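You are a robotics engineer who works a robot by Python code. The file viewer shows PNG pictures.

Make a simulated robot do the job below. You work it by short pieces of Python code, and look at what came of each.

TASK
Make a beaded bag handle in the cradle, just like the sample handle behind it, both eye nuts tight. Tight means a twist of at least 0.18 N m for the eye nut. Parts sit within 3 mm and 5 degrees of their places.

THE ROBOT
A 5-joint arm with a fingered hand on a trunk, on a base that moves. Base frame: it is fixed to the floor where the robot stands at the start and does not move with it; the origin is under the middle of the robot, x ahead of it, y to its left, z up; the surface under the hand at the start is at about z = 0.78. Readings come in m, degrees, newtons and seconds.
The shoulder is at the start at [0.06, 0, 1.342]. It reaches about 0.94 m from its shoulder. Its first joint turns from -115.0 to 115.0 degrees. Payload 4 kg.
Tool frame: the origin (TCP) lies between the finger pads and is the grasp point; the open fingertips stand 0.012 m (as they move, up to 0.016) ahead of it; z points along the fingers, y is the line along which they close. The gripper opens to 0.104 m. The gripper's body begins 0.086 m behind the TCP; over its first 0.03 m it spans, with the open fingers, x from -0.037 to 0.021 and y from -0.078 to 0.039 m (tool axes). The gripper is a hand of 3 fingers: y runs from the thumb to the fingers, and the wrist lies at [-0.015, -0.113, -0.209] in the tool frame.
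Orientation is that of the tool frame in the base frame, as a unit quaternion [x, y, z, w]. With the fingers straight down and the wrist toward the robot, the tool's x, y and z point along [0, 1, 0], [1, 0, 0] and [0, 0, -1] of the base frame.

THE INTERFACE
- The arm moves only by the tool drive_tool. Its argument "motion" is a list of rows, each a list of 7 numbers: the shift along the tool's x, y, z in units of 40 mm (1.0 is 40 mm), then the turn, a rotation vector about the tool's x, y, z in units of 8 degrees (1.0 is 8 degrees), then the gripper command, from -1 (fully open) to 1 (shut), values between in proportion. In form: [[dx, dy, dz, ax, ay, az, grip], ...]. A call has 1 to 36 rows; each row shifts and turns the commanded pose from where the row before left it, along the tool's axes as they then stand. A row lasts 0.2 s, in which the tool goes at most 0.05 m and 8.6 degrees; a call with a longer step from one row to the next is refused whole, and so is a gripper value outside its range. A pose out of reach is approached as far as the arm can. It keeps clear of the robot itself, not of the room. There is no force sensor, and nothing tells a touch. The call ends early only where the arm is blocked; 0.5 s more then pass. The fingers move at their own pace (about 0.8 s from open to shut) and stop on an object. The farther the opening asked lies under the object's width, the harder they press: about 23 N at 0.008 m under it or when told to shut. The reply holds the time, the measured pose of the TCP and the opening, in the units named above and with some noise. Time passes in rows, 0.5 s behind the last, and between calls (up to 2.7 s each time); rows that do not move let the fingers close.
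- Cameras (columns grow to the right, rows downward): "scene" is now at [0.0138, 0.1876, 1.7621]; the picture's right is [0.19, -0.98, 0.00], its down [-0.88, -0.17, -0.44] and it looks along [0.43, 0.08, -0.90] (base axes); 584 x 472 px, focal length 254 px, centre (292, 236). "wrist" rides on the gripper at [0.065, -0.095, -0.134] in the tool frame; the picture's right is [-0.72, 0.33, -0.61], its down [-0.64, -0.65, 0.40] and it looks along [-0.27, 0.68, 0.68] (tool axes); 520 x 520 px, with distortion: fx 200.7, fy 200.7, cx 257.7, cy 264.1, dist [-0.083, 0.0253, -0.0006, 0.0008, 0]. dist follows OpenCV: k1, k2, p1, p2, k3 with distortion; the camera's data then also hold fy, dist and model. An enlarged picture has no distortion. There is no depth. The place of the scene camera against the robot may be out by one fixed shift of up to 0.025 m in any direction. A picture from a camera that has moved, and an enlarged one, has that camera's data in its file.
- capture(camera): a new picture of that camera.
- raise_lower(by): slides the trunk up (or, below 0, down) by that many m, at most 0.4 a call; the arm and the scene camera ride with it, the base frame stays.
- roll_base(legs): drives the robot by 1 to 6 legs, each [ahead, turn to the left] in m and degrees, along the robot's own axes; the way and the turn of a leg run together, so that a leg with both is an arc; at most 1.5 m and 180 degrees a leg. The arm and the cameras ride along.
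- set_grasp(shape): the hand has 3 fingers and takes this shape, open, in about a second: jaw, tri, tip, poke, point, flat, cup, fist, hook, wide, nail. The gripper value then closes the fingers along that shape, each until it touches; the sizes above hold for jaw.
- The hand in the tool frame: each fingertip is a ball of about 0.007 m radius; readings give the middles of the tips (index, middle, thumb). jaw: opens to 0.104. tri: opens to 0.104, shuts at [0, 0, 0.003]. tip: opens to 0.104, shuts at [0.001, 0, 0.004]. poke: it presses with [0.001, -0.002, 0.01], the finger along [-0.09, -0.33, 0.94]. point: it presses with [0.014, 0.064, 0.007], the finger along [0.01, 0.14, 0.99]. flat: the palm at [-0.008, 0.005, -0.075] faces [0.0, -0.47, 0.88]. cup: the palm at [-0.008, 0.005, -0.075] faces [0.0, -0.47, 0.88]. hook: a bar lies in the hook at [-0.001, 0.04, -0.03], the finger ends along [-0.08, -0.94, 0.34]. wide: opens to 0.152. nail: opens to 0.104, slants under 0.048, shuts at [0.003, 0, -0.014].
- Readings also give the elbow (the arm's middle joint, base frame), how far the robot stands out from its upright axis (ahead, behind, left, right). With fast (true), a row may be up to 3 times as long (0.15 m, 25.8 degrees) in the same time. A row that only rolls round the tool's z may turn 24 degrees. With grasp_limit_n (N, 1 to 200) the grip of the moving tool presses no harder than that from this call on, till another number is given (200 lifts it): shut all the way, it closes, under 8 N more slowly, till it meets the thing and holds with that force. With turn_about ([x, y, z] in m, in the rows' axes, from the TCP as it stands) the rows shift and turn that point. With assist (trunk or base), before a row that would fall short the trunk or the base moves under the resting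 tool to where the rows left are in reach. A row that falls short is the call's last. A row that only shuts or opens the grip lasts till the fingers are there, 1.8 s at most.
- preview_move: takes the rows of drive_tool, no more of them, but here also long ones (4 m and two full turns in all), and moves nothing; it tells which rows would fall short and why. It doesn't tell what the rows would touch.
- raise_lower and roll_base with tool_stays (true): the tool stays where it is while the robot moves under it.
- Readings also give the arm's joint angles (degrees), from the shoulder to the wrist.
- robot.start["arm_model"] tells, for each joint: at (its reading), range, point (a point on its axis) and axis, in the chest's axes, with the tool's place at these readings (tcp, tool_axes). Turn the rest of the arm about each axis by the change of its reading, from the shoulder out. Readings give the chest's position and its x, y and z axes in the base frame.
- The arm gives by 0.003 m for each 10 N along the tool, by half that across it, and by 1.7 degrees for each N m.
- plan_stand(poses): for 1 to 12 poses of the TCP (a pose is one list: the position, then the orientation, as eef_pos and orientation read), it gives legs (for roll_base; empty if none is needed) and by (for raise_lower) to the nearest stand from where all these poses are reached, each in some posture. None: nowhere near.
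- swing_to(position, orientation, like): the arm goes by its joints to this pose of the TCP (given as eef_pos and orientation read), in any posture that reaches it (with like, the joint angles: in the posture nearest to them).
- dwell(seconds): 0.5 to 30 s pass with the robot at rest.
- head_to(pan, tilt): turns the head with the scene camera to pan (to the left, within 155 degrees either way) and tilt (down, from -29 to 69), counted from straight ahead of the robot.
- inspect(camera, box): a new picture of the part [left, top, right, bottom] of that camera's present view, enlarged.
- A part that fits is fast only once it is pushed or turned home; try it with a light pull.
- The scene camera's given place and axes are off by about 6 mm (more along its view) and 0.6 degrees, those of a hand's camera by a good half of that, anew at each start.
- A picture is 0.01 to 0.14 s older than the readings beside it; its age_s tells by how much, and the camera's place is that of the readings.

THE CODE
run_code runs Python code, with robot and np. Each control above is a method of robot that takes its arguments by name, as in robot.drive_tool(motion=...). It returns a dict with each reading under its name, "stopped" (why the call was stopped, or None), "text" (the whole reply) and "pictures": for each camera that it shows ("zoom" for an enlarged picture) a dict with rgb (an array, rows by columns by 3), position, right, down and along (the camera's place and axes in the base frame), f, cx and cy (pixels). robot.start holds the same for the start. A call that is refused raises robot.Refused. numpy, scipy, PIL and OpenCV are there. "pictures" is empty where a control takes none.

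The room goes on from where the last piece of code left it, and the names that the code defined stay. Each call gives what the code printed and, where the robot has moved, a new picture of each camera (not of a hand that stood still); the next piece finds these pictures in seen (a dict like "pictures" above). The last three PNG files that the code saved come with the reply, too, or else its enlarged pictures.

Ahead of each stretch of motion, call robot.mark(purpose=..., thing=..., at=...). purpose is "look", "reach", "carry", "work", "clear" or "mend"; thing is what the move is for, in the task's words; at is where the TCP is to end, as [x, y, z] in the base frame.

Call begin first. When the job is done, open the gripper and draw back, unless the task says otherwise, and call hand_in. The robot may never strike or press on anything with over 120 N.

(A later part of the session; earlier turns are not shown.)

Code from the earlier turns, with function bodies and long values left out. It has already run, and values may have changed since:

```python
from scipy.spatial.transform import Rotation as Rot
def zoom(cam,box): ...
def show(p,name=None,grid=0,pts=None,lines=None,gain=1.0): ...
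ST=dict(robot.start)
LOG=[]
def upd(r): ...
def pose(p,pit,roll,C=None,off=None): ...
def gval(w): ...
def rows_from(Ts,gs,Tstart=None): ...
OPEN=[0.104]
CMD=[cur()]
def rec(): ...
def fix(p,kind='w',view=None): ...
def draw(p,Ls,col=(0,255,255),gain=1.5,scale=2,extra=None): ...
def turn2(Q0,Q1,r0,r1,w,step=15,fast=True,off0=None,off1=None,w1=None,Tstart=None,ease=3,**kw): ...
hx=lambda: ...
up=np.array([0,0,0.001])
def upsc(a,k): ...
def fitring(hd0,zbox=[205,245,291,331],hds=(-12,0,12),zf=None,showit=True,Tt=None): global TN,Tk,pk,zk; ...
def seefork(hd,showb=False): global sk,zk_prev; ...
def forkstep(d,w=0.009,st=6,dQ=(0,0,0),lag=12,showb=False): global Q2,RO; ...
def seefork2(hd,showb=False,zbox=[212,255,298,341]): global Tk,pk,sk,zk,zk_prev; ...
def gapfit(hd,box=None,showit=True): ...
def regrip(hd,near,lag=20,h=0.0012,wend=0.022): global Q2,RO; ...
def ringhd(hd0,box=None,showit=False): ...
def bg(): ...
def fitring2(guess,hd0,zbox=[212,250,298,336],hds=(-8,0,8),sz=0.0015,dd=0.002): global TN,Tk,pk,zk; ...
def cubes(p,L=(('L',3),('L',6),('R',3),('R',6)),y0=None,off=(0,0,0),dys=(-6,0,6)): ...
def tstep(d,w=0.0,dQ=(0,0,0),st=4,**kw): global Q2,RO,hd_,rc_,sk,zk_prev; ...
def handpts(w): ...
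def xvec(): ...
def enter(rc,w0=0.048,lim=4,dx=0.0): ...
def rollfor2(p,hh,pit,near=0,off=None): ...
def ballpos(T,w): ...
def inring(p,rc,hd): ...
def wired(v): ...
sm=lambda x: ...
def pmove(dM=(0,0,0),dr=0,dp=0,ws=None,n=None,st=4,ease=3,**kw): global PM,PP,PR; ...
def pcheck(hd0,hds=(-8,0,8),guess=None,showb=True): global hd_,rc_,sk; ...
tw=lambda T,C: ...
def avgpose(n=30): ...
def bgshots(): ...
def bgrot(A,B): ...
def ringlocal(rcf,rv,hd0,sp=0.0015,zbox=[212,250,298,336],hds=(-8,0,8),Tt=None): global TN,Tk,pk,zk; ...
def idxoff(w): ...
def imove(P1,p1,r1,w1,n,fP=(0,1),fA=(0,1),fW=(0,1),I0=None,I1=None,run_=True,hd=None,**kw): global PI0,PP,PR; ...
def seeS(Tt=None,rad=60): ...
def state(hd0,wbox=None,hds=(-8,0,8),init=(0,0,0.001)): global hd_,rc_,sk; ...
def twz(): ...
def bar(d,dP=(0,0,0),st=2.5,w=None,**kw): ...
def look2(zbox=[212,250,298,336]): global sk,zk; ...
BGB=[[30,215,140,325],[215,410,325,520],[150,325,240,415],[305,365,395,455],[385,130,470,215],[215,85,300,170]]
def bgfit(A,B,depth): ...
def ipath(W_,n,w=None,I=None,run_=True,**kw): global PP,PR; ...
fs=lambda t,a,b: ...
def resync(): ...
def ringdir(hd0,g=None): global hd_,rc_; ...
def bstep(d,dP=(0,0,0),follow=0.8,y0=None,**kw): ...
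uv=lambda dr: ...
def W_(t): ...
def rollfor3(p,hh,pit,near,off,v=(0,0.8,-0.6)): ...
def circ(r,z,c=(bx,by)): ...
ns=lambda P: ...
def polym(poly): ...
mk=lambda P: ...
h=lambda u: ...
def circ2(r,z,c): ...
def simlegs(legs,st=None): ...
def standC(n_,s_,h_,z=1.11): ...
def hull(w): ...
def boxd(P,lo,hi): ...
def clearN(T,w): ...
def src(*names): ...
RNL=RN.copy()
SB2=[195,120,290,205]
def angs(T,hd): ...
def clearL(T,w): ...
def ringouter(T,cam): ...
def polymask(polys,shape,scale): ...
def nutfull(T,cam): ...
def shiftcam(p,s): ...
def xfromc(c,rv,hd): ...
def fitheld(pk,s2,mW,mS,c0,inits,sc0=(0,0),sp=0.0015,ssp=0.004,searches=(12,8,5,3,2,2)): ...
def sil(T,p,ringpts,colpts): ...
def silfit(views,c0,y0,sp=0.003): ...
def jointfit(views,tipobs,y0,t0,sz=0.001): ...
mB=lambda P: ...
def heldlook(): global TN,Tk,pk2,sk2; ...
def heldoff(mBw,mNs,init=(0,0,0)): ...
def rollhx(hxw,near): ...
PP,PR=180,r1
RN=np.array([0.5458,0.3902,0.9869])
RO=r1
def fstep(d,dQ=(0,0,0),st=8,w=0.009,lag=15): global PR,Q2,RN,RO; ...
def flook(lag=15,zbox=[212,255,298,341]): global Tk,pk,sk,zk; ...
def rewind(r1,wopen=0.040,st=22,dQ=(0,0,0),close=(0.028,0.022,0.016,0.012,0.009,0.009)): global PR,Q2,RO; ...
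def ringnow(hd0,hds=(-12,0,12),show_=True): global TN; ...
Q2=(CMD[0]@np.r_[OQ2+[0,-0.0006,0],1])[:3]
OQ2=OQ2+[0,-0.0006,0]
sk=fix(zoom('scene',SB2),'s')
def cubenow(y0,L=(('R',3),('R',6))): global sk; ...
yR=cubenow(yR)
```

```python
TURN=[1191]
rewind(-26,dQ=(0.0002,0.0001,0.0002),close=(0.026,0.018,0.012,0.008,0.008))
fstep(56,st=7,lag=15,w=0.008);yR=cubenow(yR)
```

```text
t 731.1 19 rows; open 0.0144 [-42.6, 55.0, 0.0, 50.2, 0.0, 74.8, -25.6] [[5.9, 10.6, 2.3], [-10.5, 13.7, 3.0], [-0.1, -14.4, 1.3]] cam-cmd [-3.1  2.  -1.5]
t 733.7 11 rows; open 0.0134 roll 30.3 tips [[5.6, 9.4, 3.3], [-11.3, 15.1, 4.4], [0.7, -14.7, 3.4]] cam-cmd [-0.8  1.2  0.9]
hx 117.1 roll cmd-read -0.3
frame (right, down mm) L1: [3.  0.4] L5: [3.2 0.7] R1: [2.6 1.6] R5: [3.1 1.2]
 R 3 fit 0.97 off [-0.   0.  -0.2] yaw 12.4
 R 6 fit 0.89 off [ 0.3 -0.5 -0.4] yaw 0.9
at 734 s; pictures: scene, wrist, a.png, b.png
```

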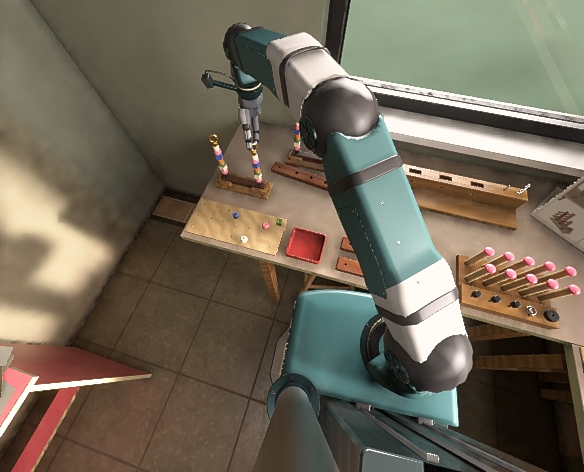

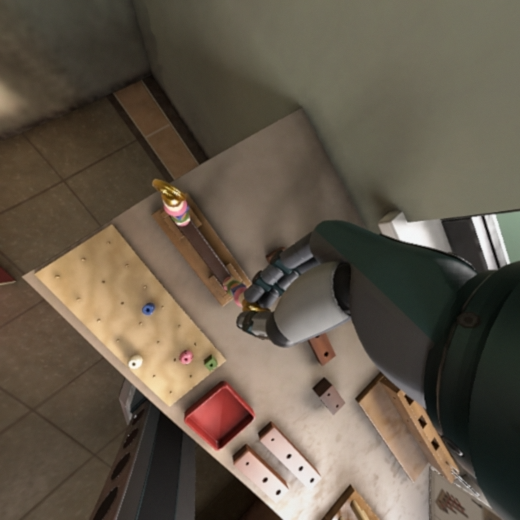

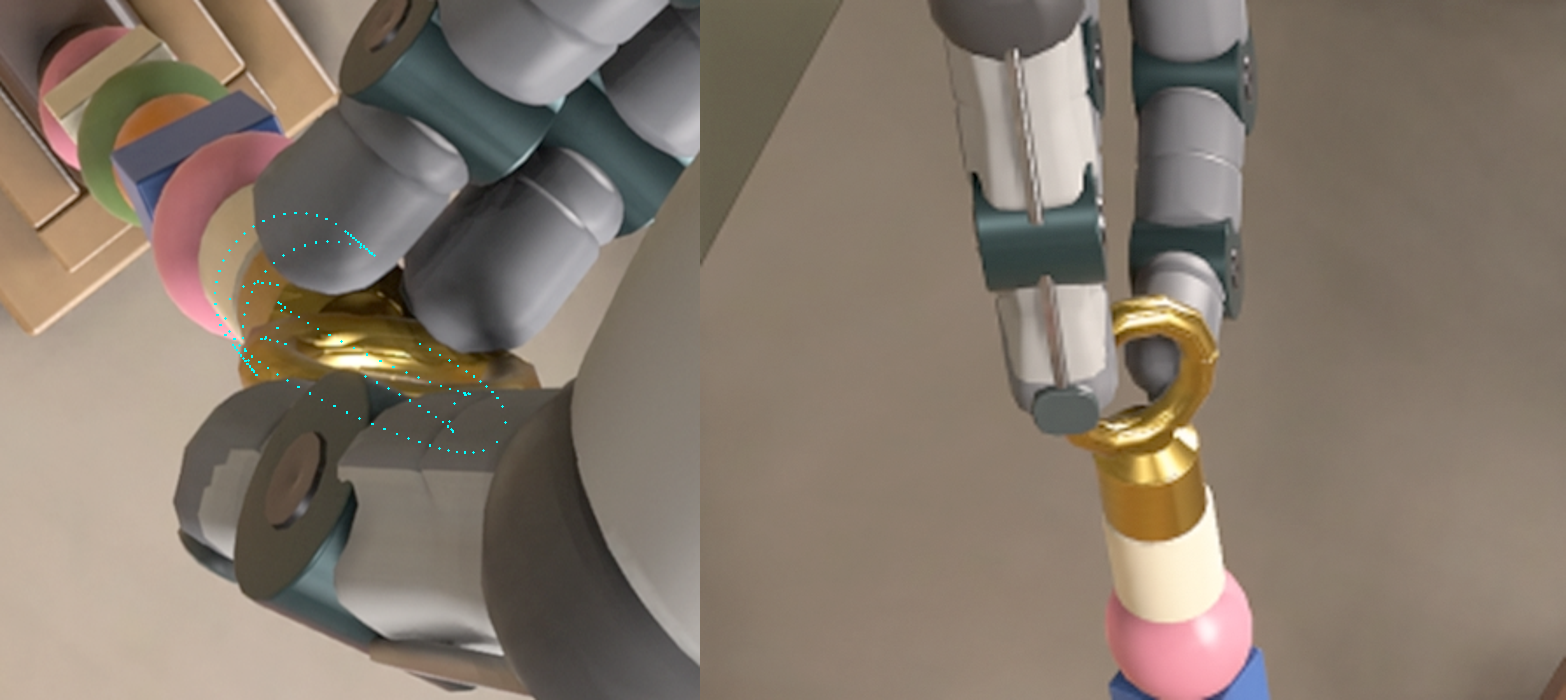

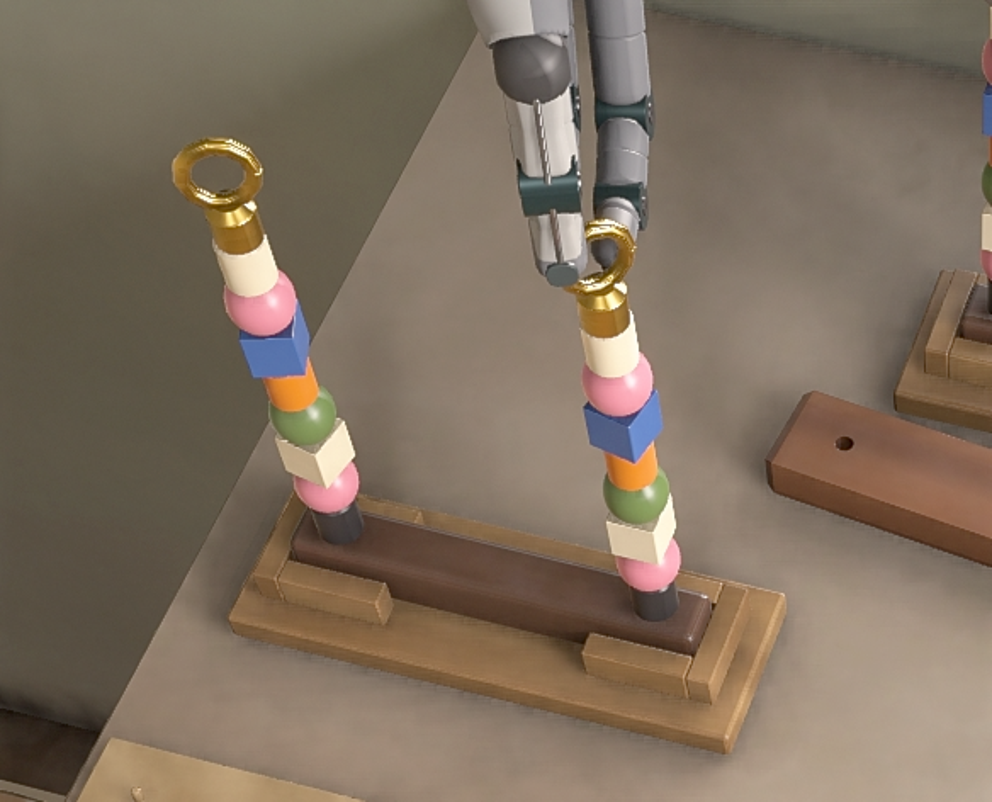

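```python
def fstep(d,dQ=(0,0,0),st=8,w=0.009,lag=15,**kw):
    global RO,Q2,RN,PR
    dz=up*(-0.8*d/360);Qn=Q2+np.array(dQ,float)+dz;r=turn2(Q2,Qn,RO,RO+d,w,step=st,fast=False,off0=OQ2,**kw);RO+=d;Q2=Qn;RN=RN+dz;PR=RO
    print('hx',round(hx(),1),'roll cmd-read',round(RO-ST['joint angles'][-1],2));flook(lag);return r
fstep(40,st=6,lag=30,w=0.008,dQ=(-0.0003,0.0003,0),grasp_limit_n=9);yR=cubenow(yR);hd_=ringnow(hx()+30,show_=False)
```

```text
t 735.9 9 rows; open 0.0121 roll 70.4 tips [[5.6, 5.3, 0.6], [-12.7, 14.1, 3.1], [1.9, -11.9, 2.5]] cam-cmd [-2.   1.4  0. ]
hx 76.1 roll cmd-read -0.4
frame (right, down mm) L1: [2.7 0.4] L5: [2.9 1.5] R1: [2.5 1.9] R5: [2.7 2. ]
 R 3 fit 0.98 off [-0.5  0.2 -0.4] yaw 12.4
 R 6 fit 0.89 off [-0.3 -0.3 -0.8] yaw -3.9
bead shows off [0.96 1.69] 0.49
nut fit 0.7 foot [0.546  0.3915 0.9591] moved [-0.1  0.4  0.8] tilt [-0.   0.1] heading 98.1
gap to bead -0.06 lag 22.0
at 736 s; pictures: scene, wrist, a.png, b.png
```

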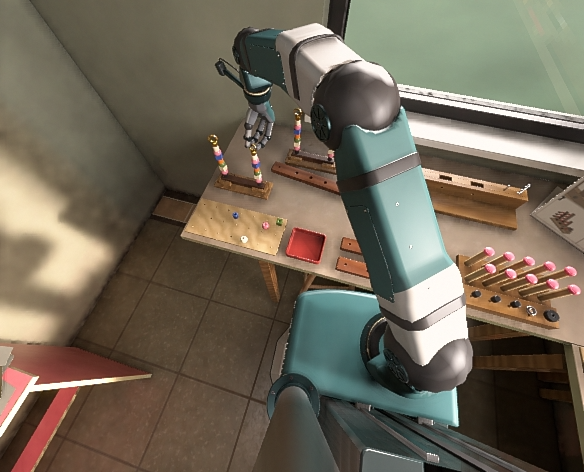

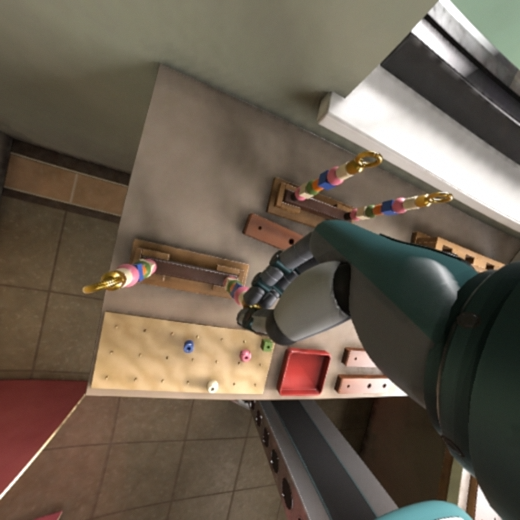

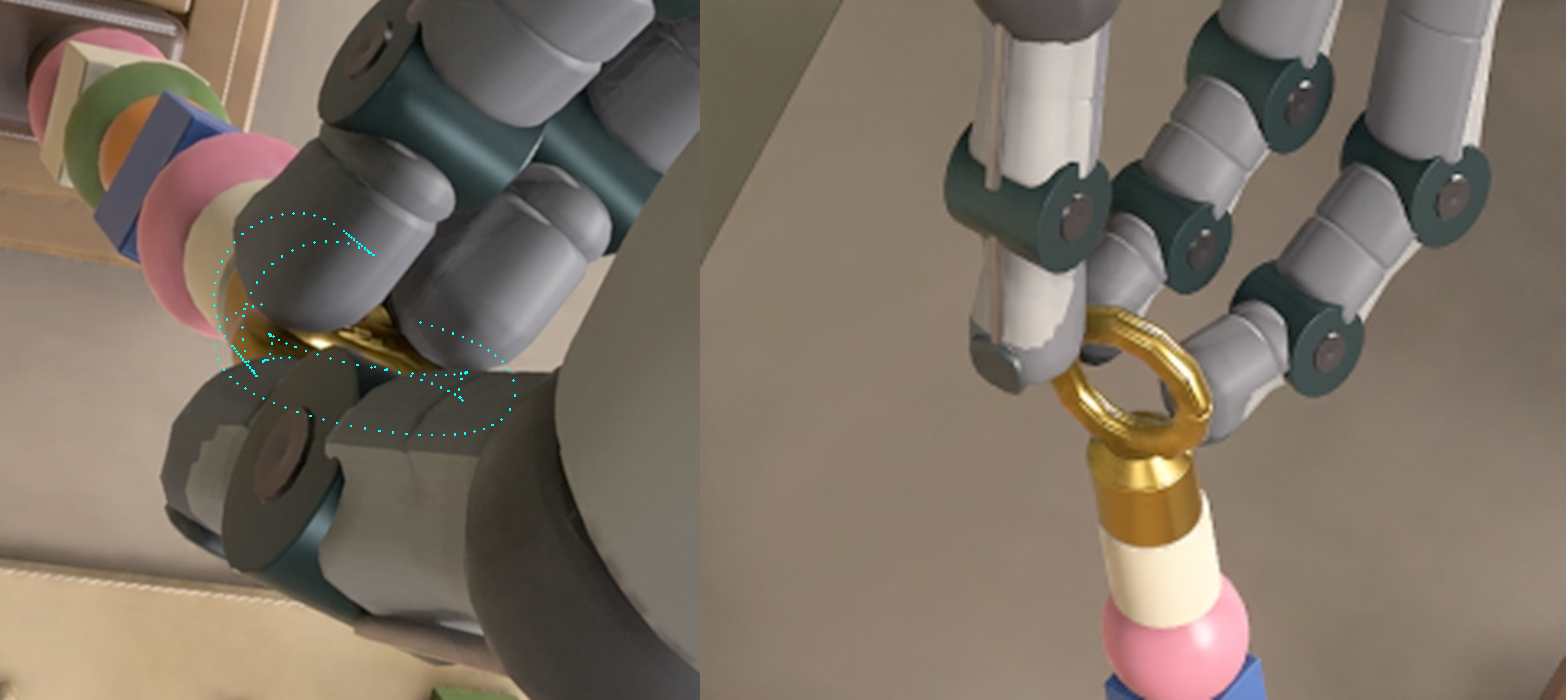

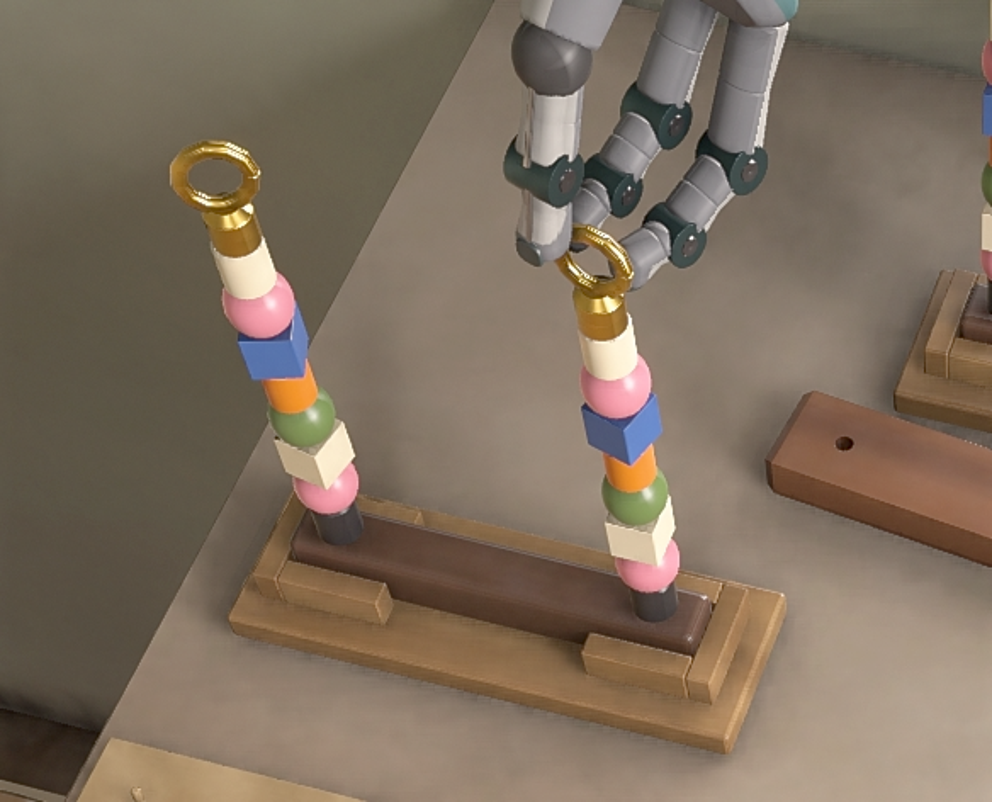

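```python
fstep(40,st=6,lag=25,w=0.008,dQ=(0.0003,0.0002,0.0002));yR=cubenow(yR);hd_=ringnow(hx()+25,show_=False)
```

```text
t 738.0 9 rows; open 0.013 roll 110.1 tips [[5.6, 5.3, 0.6], [-10.6, 15.2, 4.3], [-1.0, -14.0, 3.0]] cam-cmd [-1.5 -0.3 -0.1]
hx 36.7 roll cmd-read -0.1
frame (right, down mm) L1: [2.7 0.9] L5: [2.5 2.1] R1: [1.8 2.1] R5: [2.2 2.5]
 R 3 fit 0.97 off [-0.9  0.4 -0.6] yaw 12.5
 R 6 fit 0.89 off [-1.  -0.2 -0.7] yaw -9.5
bead shows off [0.12 1.17] 0.43
nut fit 0.76 foot [0.5457 0.3914 0.9579] moved [-0.4  0.3 -0.3] tilt [-0.2  0.2] heading 72.4
gap to bead -1.21 lag 35.8
at 738 s; pictures: scene, wrist, a.png, b.png
```

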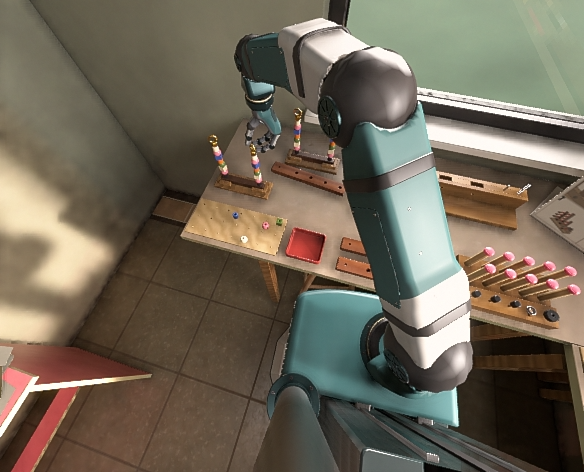

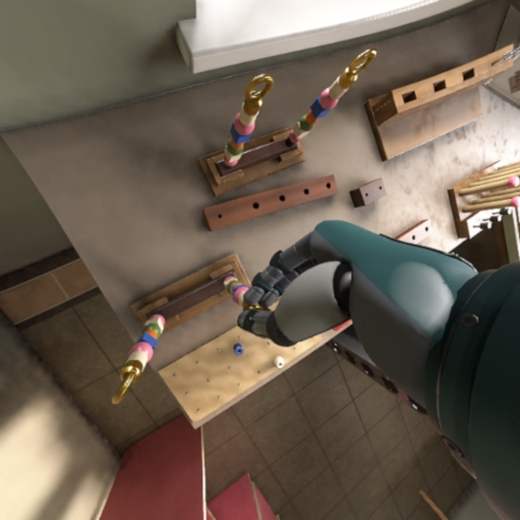

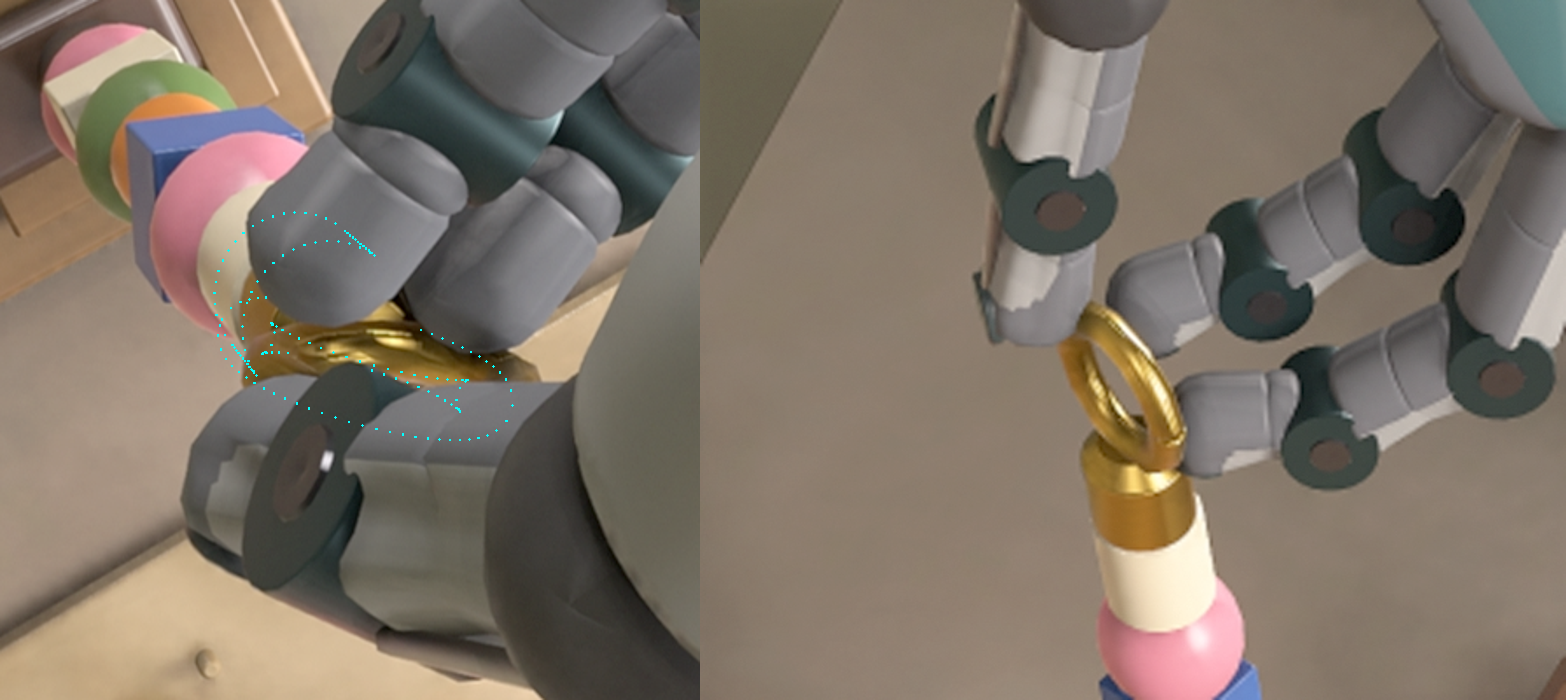

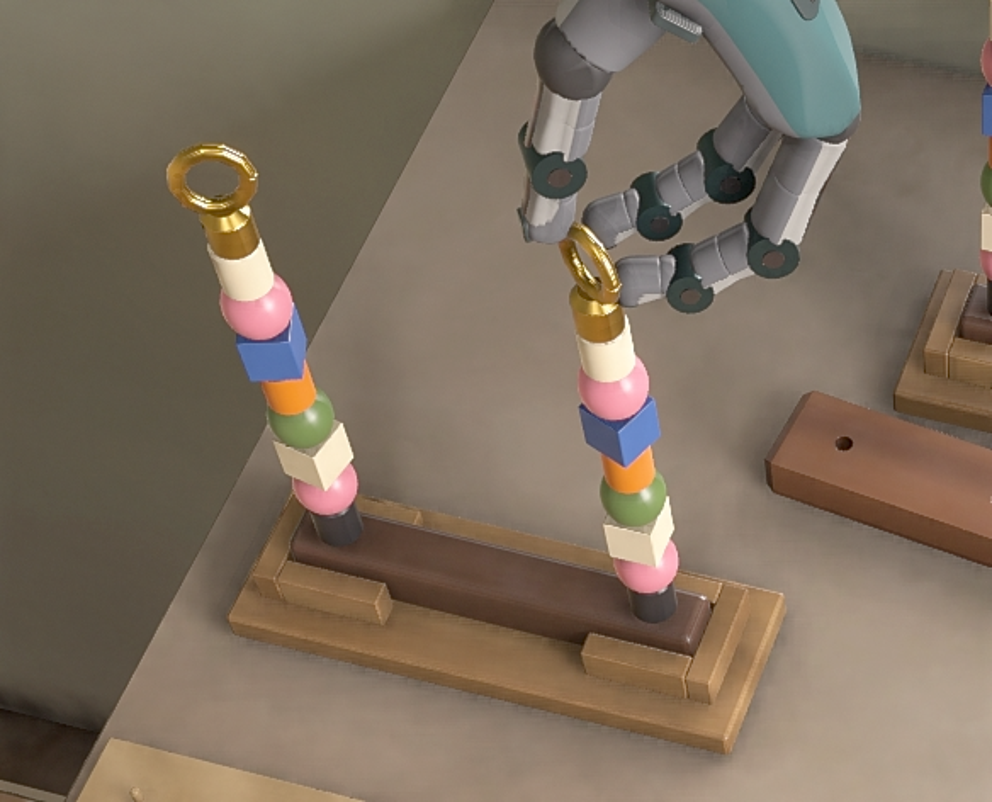

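```python
fstep(30,st=5,lag=33,w=0.008,dQ=(0.0005,0.0004,0.0),grasp_limit_n=16);yR=cubenow(yR);hd_=ringnow(hx()+35,show_=False);twz()
```

```text
t 740.3 9 rows; open 0.0067 roll 140.2 tips [[6.6, 10.9, 4.4], [-10.8, 10.2, 2.8], [-0.3, -12.0, 2.8]] cam-cmd [-2.1  1.2 -0.6]
hx 8.1 roll cmd-read -0.2
frame (right, down mm) L1: [1.2 2. ] L5: [-0.9  3.3] R1: [0.5 3. ] R5: [-0.5  3.5]
 R 3 fit 0.9 off [-2.9  1.2 -1.4] yaw 12.5
 R 6 fit 0.56 off [-4.3  1.1 -2.3] yaw 3.0
bead shows off [ 1.06 -0.92] 0.24
nut fit 0.36 foot [0.5463 0.391  0.9584] moved [ 0.2 -0.1  0.3] tilt [-0.2 -0.1] heading 45.6
gap to bead -0.72 lag 37.6
lag about z (cam, eef, joints) [0.06, 0.06, 0.14] mean 0.09 roll cmd-read -0.2
at 740 s; pictures: scene, wrist, a.png, b.png
```

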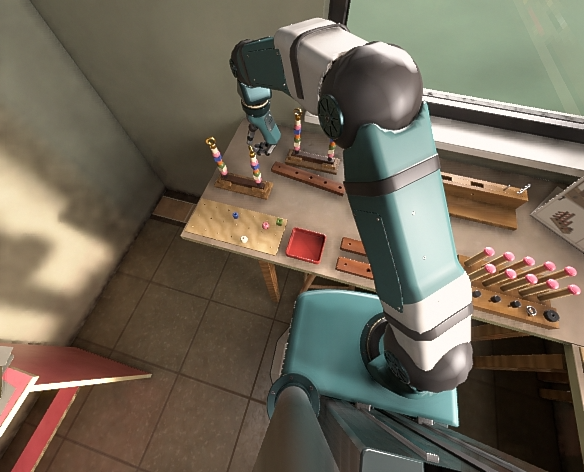

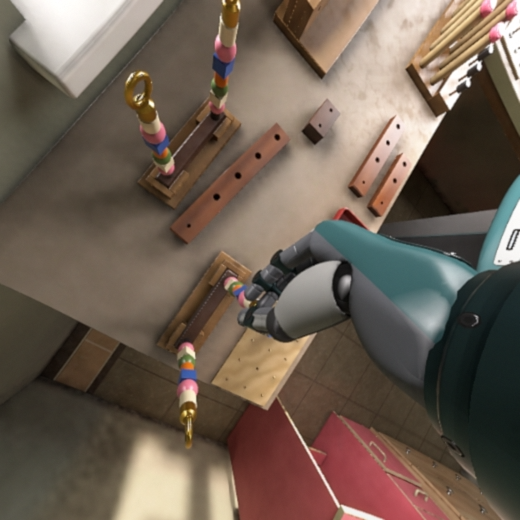

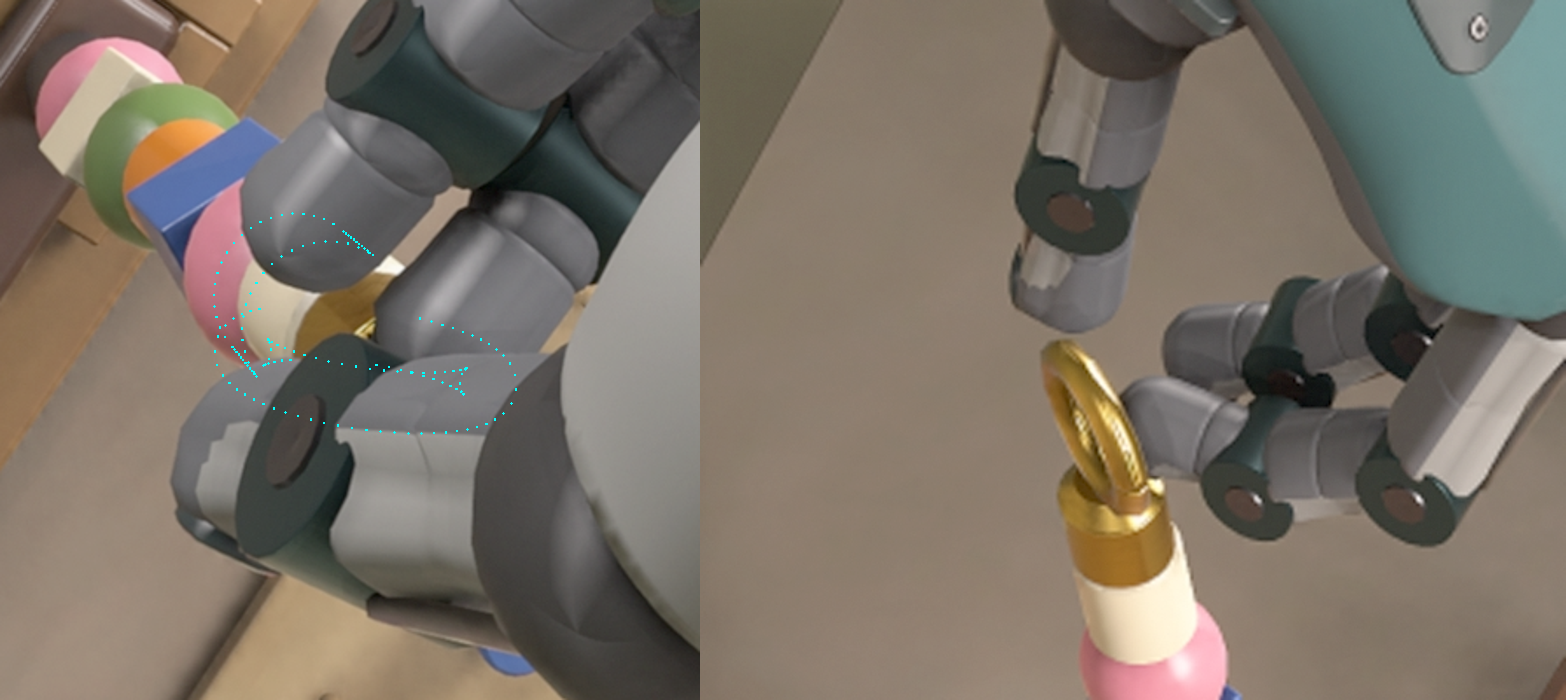

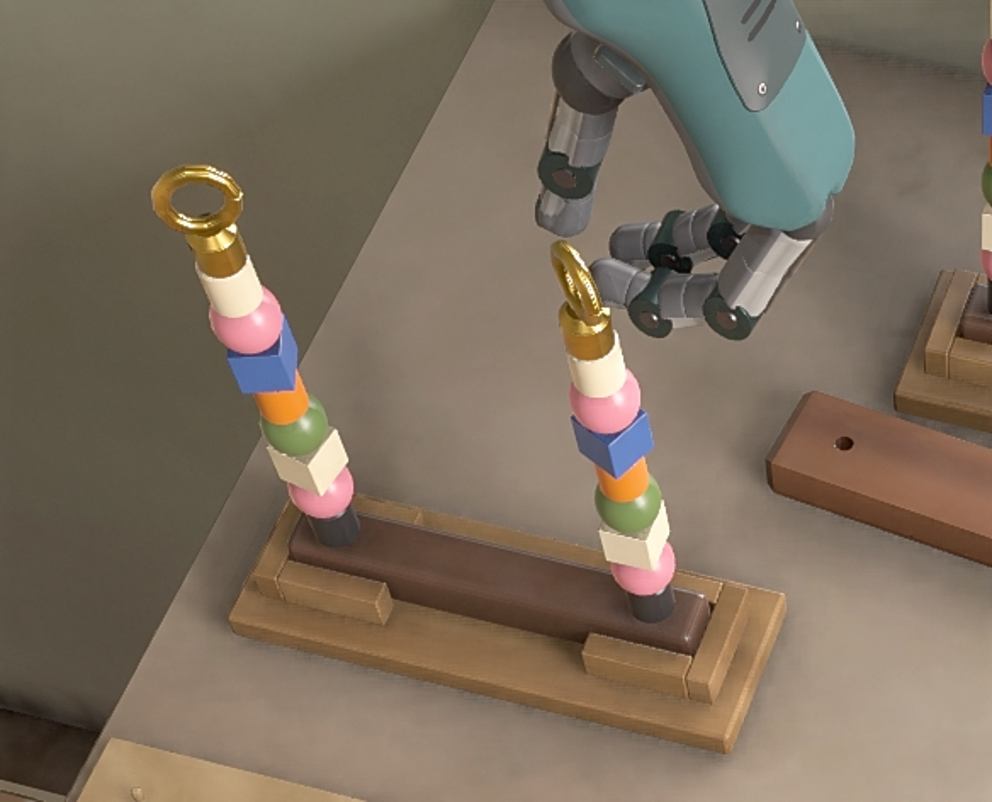

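```python
robot.mark(purpose='mend',thing='second eye nut',at=[float(v) for v in RN])
ws=[0.011,0.013,0.015,0.017,0.019,0.022,0.025,0.029,0.034,0.04]
r=upd(robot.drive_tool(motion=[[0,0,0.002*(-1)**i,0,0,0,gval(w)] for i,w in enumerate(ws)]));OPEN[0]=0.04;rec();print(r['t'],r['opening'])
flook(50);yR=cubenow([12,-15]);hd_=ringnow(62,show_=False)
rc_,hd2=ringlocal(RN+[-0.0007,0.0007,0.0005],np.zeros(3),hd_,zbox=[212,255,298,341],sp=0.0015)
```

```text
743.0 0.0381
frame (right, down mm) L1: [2.  0.7] L5: [2. 1.] R1: [1.6 1.4] R5: [2. 1.]
 R 3 fit 0.98 off [-0.5  1.   0.1] yaw 12.4
 R 6 fit 0.91 off [-0.2  0.3  0.2] yaw -13.0
bead shows off [0.31 0.81] 0.58
nut fit 0.68 foot [0.5462 0.3914 0.9595] moved [-0.   0.4  1.4] tilt [-0.6 -0.3] heading 59.7
gap to bead 0.36 lag 51.7
ring fit 0.72 off n,s,z [-0.5  0.3  1.5] heading 60.9 hand 8.1 in tool [-6.3  0.9  3.8]
  tip (along, across, up) [ -8.7 -22.2 -15.9]
  tip (along, across, up) [-19.4  -9.4 -15.6]
  tip (along, across, up) [21.6  8.6 18. ]
at 744 s; pictures: scene, wrist, b.png, a.png
```

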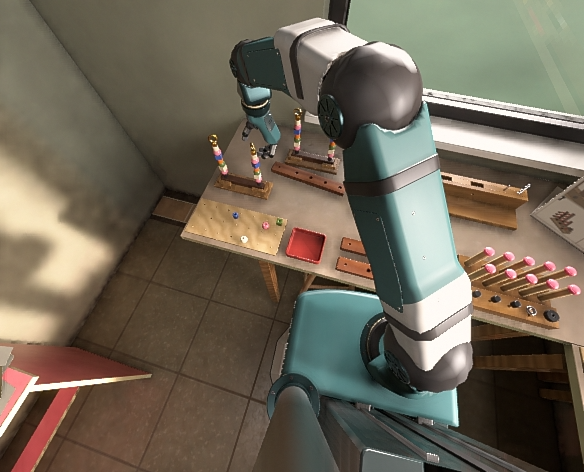

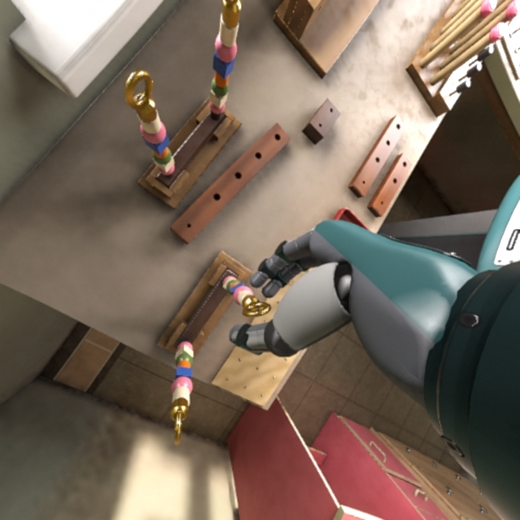

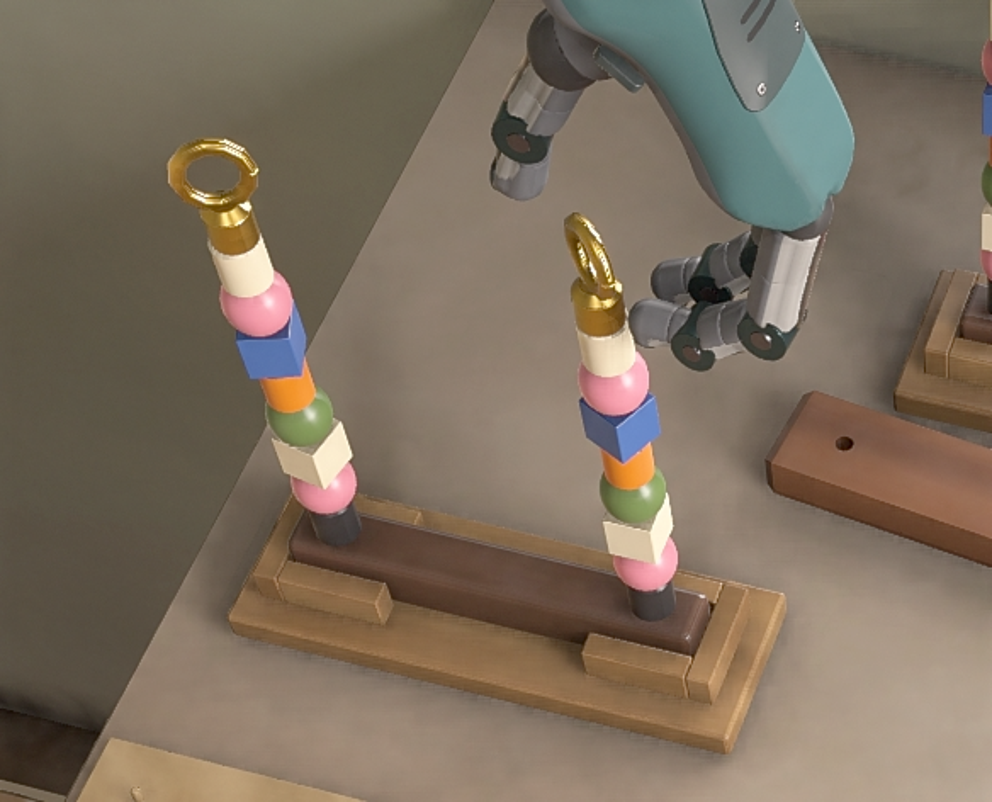

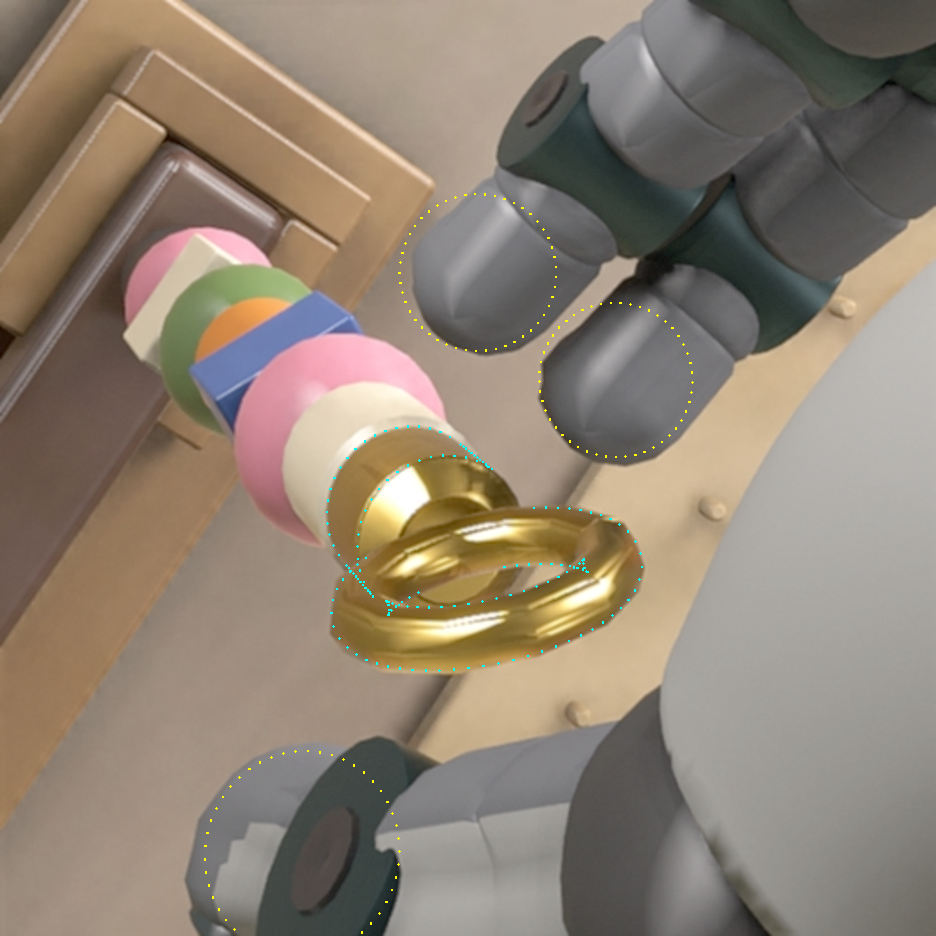

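```python
TURN=[1319.5];hd_=60.5
for L_ in LOG:
    if 'opening' in L_ and 'fingertips' in L_ and 490<L_['t']<580:
        T=np.eye(4);T[:3,:3]=Rot.from_quat(L_['orientation']).as_matrix();T[:3,3]=L_['eef_pos'];f=np.array(L_['fingertips'])
        I=(T@np.r_[f[0],1])[:3]-RNL;Th_=(T@np.r_[f[2],1])[:3]-RNL;q=L_['joint angles']
        print(L_['t'],L_.get('shape'),L_['opening'],'pit',round(q[1]+q[3]+q[5]),'roll',q[6],'hx',round(np.degrees(np.arctan2(T[1,0],T[0,0]))),(f[[0,2]]*1e3).round(1).tolist(),'I',(I*1e3).round(1),'T',(Th_*1e3).round(1))
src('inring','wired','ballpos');print(BGB)
```

```text
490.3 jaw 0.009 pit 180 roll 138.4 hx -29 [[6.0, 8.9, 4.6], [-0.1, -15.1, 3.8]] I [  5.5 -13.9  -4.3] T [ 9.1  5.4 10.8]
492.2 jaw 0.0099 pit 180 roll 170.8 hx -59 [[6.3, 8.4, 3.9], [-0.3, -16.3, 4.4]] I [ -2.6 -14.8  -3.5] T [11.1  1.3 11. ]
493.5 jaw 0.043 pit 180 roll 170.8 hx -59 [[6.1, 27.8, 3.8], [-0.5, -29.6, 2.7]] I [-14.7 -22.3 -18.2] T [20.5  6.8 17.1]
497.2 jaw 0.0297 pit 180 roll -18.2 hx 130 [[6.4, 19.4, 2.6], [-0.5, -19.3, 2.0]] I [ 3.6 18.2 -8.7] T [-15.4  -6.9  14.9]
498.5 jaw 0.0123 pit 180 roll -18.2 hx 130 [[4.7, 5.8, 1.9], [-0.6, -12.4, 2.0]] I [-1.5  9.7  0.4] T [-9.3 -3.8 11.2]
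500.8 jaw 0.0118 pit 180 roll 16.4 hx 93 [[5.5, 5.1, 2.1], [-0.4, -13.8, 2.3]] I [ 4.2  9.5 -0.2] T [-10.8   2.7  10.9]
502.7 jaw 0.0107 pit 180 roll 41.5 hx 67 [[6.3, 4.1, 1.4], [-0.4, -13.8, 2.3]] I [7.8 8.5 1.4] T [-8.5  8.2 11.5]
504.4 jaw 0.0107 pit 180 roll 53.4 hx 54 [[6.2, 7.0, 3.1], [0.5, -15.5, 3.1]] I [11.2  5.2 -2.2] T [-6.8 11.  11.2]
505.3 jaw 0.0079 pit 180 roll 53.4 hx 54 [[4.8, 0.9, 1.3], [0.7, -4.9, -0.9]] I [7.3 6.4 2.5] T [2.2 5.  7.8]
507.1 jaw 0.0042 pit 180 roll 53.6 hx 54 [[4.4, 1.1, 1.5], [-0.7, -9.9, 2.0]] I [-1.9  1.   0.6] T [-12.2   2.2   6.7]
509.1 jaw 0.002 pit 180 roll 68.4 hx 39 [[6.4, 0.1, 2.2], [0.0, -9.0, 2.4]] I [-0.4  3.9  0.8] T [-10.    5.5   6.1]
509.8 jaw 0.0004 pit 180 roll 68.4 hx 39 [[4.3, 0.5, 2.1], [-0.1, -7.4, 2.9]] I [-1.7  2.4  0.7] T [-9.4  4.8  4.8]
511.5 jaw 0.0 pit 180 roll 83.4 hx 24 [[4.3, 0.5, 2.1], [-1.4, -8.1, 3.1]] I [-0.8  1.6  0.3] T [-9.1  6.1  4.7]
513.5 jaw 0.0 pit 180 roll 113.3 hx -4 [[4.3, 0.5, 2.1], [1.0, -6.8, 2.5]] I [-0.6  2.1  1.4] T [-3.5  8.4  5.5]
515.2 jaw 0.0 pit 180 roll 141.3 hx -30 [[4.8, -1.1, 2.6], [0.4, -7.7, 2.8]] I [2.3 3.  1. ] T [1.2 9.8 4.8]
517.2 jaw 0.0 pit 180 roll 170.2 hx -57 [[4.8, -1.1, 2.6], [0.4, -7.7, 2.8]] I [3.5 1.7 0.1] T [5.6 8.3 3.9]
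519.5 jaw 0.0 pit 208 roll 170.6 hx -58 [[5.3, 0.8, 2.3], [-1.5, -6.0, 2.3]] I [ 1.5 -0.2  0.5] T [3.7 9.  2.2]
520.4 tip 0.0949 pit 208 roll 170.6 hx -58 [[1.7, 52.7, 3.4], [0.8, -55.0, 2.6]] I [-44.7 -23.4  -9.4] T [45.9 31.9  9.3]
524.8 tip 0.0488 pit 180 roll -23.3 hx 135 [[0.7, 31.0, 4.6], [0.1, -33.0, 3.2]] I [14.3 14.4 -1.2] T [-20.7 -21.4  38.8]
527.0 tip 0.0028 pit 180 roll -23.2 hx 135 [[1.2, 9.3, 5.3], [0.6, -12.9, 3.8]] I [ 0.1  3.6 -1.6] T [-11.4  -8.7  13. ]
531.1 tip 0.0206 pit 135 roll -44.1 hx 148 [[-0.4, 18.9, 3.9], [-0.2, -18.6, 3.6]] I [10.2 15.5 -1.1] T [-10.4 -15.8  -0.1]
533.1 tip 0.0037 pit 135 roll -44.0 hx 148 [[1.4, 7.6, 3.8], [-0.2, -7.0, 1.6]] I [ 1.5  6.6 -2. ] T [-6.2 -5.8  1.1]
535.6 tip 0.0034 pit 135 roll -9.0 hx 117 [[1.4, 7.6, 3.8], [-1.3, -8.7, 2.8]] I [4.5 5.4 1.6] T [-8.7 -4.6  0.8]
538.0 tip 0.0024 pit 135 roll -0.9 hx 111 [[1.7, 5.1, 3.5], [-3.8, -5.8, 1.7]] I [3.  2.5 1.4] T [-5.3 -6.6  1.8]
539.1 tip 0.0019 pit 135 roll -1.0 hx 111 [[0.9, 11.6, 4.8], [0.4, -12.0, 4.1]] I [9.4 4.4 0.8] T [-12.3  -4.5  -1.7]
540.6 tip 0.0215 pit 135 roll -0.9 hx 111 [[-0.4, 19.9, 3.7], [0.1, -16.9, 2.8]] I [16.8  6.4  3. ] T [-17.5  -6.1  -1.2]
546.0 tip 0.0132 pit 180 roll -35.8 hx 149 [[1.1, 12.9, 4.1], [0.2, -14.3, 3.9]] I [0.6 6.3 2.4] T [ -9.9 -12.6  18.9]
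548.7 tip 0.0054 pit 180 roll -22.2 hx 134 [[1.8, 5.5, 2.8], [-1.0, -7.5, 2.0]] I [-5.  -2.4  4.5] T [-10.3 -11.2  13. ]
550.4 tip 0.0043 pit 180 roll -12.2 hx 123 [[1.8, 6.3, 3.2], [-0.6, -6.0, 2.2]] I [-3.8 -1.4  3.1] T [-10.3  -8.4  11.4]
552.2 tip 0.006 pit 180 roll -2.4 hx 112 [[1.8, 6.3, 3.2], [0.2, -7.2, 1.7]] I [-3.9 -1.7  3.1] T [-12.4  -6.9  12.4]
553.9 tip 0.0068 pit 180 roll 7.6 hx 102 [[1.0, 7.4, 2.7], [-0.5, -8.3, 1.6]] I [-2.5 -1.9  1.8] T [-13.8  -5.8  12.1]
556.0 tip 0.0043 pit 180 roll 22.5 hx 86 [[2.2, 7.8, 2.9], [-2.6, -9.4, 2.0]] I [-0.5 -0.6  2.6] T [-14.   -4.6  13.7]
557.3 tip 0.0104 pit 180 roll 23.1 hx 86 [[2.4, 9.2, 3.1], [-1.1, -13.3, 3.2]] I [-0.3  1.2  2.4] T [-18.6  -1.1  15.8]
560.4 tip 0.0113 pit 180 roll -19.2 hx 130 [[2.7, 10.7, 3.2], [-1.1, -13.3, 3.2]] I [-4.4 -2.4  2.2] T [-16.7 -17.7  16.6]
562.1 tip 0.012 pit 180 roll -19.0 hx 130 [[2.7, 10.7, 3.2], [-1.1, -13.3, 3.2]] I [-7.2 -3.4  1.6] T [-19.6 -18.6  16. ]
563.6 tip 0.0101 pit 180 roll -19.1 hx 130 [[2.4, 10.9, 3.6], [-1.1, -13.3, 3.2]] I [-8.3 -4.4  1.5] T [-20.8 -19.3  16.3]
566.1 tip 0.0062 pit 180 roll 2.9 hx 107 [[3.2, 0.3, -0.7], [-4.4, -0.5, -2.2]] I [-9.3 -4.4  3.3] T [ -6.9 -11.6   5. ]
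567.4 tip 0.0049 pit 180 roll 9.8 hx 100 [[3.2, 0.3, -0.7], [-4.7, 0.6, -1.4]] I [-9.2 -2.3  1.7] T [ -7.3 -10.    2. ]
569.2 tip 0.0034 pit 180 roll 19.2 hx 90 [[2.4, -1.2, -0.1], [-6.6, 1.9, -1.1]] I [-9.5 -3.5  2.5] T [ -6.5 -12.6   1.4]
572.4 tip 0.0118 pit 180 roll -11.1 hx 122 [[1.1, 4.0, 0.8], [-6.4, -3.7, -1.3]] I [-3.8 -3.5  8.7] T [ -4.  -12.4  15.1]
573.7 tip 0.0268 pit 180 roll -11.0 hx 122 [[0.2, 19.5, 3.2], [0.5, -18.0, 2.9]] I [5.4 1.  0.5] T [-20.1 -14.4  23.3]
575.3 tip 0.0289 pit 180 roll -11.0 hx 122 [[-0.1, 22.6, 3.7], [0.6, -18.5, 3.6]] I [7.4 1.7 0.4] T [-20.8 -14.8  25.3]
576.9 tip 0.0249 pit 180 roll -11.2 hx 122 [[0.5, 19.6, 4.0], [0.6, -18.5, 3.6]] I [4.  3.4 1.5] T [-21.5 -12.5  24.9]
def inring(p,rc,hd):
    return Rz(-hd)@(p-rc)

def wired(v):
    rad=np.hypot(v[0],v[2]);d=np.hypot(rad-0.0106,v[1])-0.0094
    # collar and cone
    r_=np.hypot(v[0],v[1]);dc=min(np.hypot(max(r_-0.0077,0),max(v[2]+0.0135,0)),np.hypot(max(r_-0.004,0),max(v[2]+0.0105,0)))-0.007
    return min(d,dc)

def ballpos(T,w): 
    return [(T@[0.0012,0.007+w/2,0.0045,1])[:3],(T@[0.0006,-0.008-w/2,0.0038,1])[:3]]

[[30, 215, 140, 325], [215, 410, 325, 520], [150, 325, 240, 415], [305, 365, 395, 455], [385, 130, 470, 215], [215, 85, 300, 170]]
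at 744 s; pictures: none, as the robot has not moved
```

```python
RC=np.array([0.5455,0.3898,0.9832]);RN=RC.copy()
robot.mark(purpose='reach',thing='second eye nut',at=[float(v) for v in RC])
r1=rollhx(hd_-15-6.4,-73);T=pose(RC,180,r1,off=idxoff(0.012))[0];print(r1,np.degrees(np.arctan2(T[1,0],T[0,0]))%180)
nr=np.array([np.cos(np.radians(hd_+90)),np.sin(np.radians(hd_+90)),0]);print('finger side',nr,T[:3,1])
P_pre=RC+nr*0.0125;I12=np.array([0.0011,0.0133,0.0041]);Tpre=pose(P_pre,180,r1,off=I12)[0]
Oc=np.array([0.0,0.0,0.0035]);Qa=(CMD[0]@np.r_[Oc,1])[:3];Qm=RC+up*3;Qb=(Tpre@np.r_[Oc,1])[:3]
Ts=[];ws=[];n=17
for t in np.linspace(0,1,n+1)[1:]:
    a=sm(t/0.78);b=sm((t-0.66)/0.34);Q=Qa+(Qm-Qa)*sm(t/0.3)+(Qb-Qm)*b;w=0.04+(0.012-0.04)*sm((t-0.7)/0.3) if t>0.12 else 0.06
    T,q,ok=pose(Q,180,RO+(r1-RO)*a,off=Oc);assert ok;Ts.append(T);ws.append(w)
    bb=[inring(x,RC,hd_) for x in ballpos(T,w)];print(round(t,2),round(RO+(r1-RO)*a),round(w,3),[(x*1e3).round(0).tolist() for x in bb],[float(round(wired(x)*1e3,1)) for x in bb],clearL(T,w))
rows=rows_from(Ts,[gval(w) for w in ws],CMD[0]);print(np.abs(rows).max(0).round(2),robot.preview_move(motion=rows)['text'][:30])
```

```text
-72.25508449541559 43.97626030697515
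finger side [-0.8704  0.4924  0.    ] [-0.5545  0.5747 -0.6018]
0.06 137 0.06 [[-17.0, -25.0, -20.0], [28.0, 14.0, 26.0]] [15.8, 21.2] 76
0.12 127 0.06 [[-15.0, -27.0, -20.0], [23.0, 19.0, 26.0]] [16.0, 21.2] 76
0.18 112 0.04 [[-6.0, -22.0, -14.0], [12.0, 18.0, 20.0]] [7.9, 12.3] 84
0.24 94 0.04 [[-1.0, -22.0, -14.0], [4.0, 22.0, 20.0]] [7.0, 14.1] 88
0.29 72 0.04 [[6.0, -20.0, -14.0], [-5.0, 22.0, 20.0]] [6.3, 14.6] 95
0.35 49 0.04 [[14.0, -16.0, -14.0], [-13.0, 18.0, 20.0]] [6.3, 13.1] 104
0.41 25 0.04 [[19.0, -9.0, -14.0], [-20.0, 11.0, 20.0]] [6.3, 11.1] 92
0.47 1 0.04 [[21.0, -0.0, -14.0], [-22.0, 2.0, 20.0]] [5.3, 9.9] 62
0.53 -21 0.04 [[19.0, 8.0, -14.0], [-21.0, -7.0, 20.0]] [6.2, 10.3] 32
0.59 -40 0.04 [[15.0, 15.0, -14.0], [-18.0, -14.0, 20.0]] [6.3, 11.8] 21
0.65 -56 0.04 [[10.0, 18.0, -14.0], [-13.0, -19.0, 20.0]] [6.3, 13.2] 31
0.71 -67 0.04 [[6.0, 20.0, -14.0], [-9.0, -21.0, 20.0]] [6.4, 14.1] 42
0.76 -72 0.037 [[4.0, 20.0, -12.0], [-7.0, -20.0, 20.0]] [5.5, 12.9] 46
0.82 -72 0.03 [[3.0, 18.0, -8.0], [-6.0, -16.0, 19.0]] [4.4, 9.6] 47
0.88 -72 0.022 [[1.0, 15.0, -5.0], [-6.0, -13.0, 18.0]] [4.7, 5.9] 48
0.94 -72 0.015 [[0.0, 13.0, -1.0], [-5.0, -10.0, 17.0]] [5.8, 2.8] 48
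1.0 -72 0.012 [[-0.0, 12.0, -0.0], [-5.0, -8.0, 17.0]] [6.1, 1.5] 49
[0.04 0.02 0.03 0.   1.87 2.48 0.77] every row is in reach
fingerti
at 744 s; pictures: scene, wrist
```

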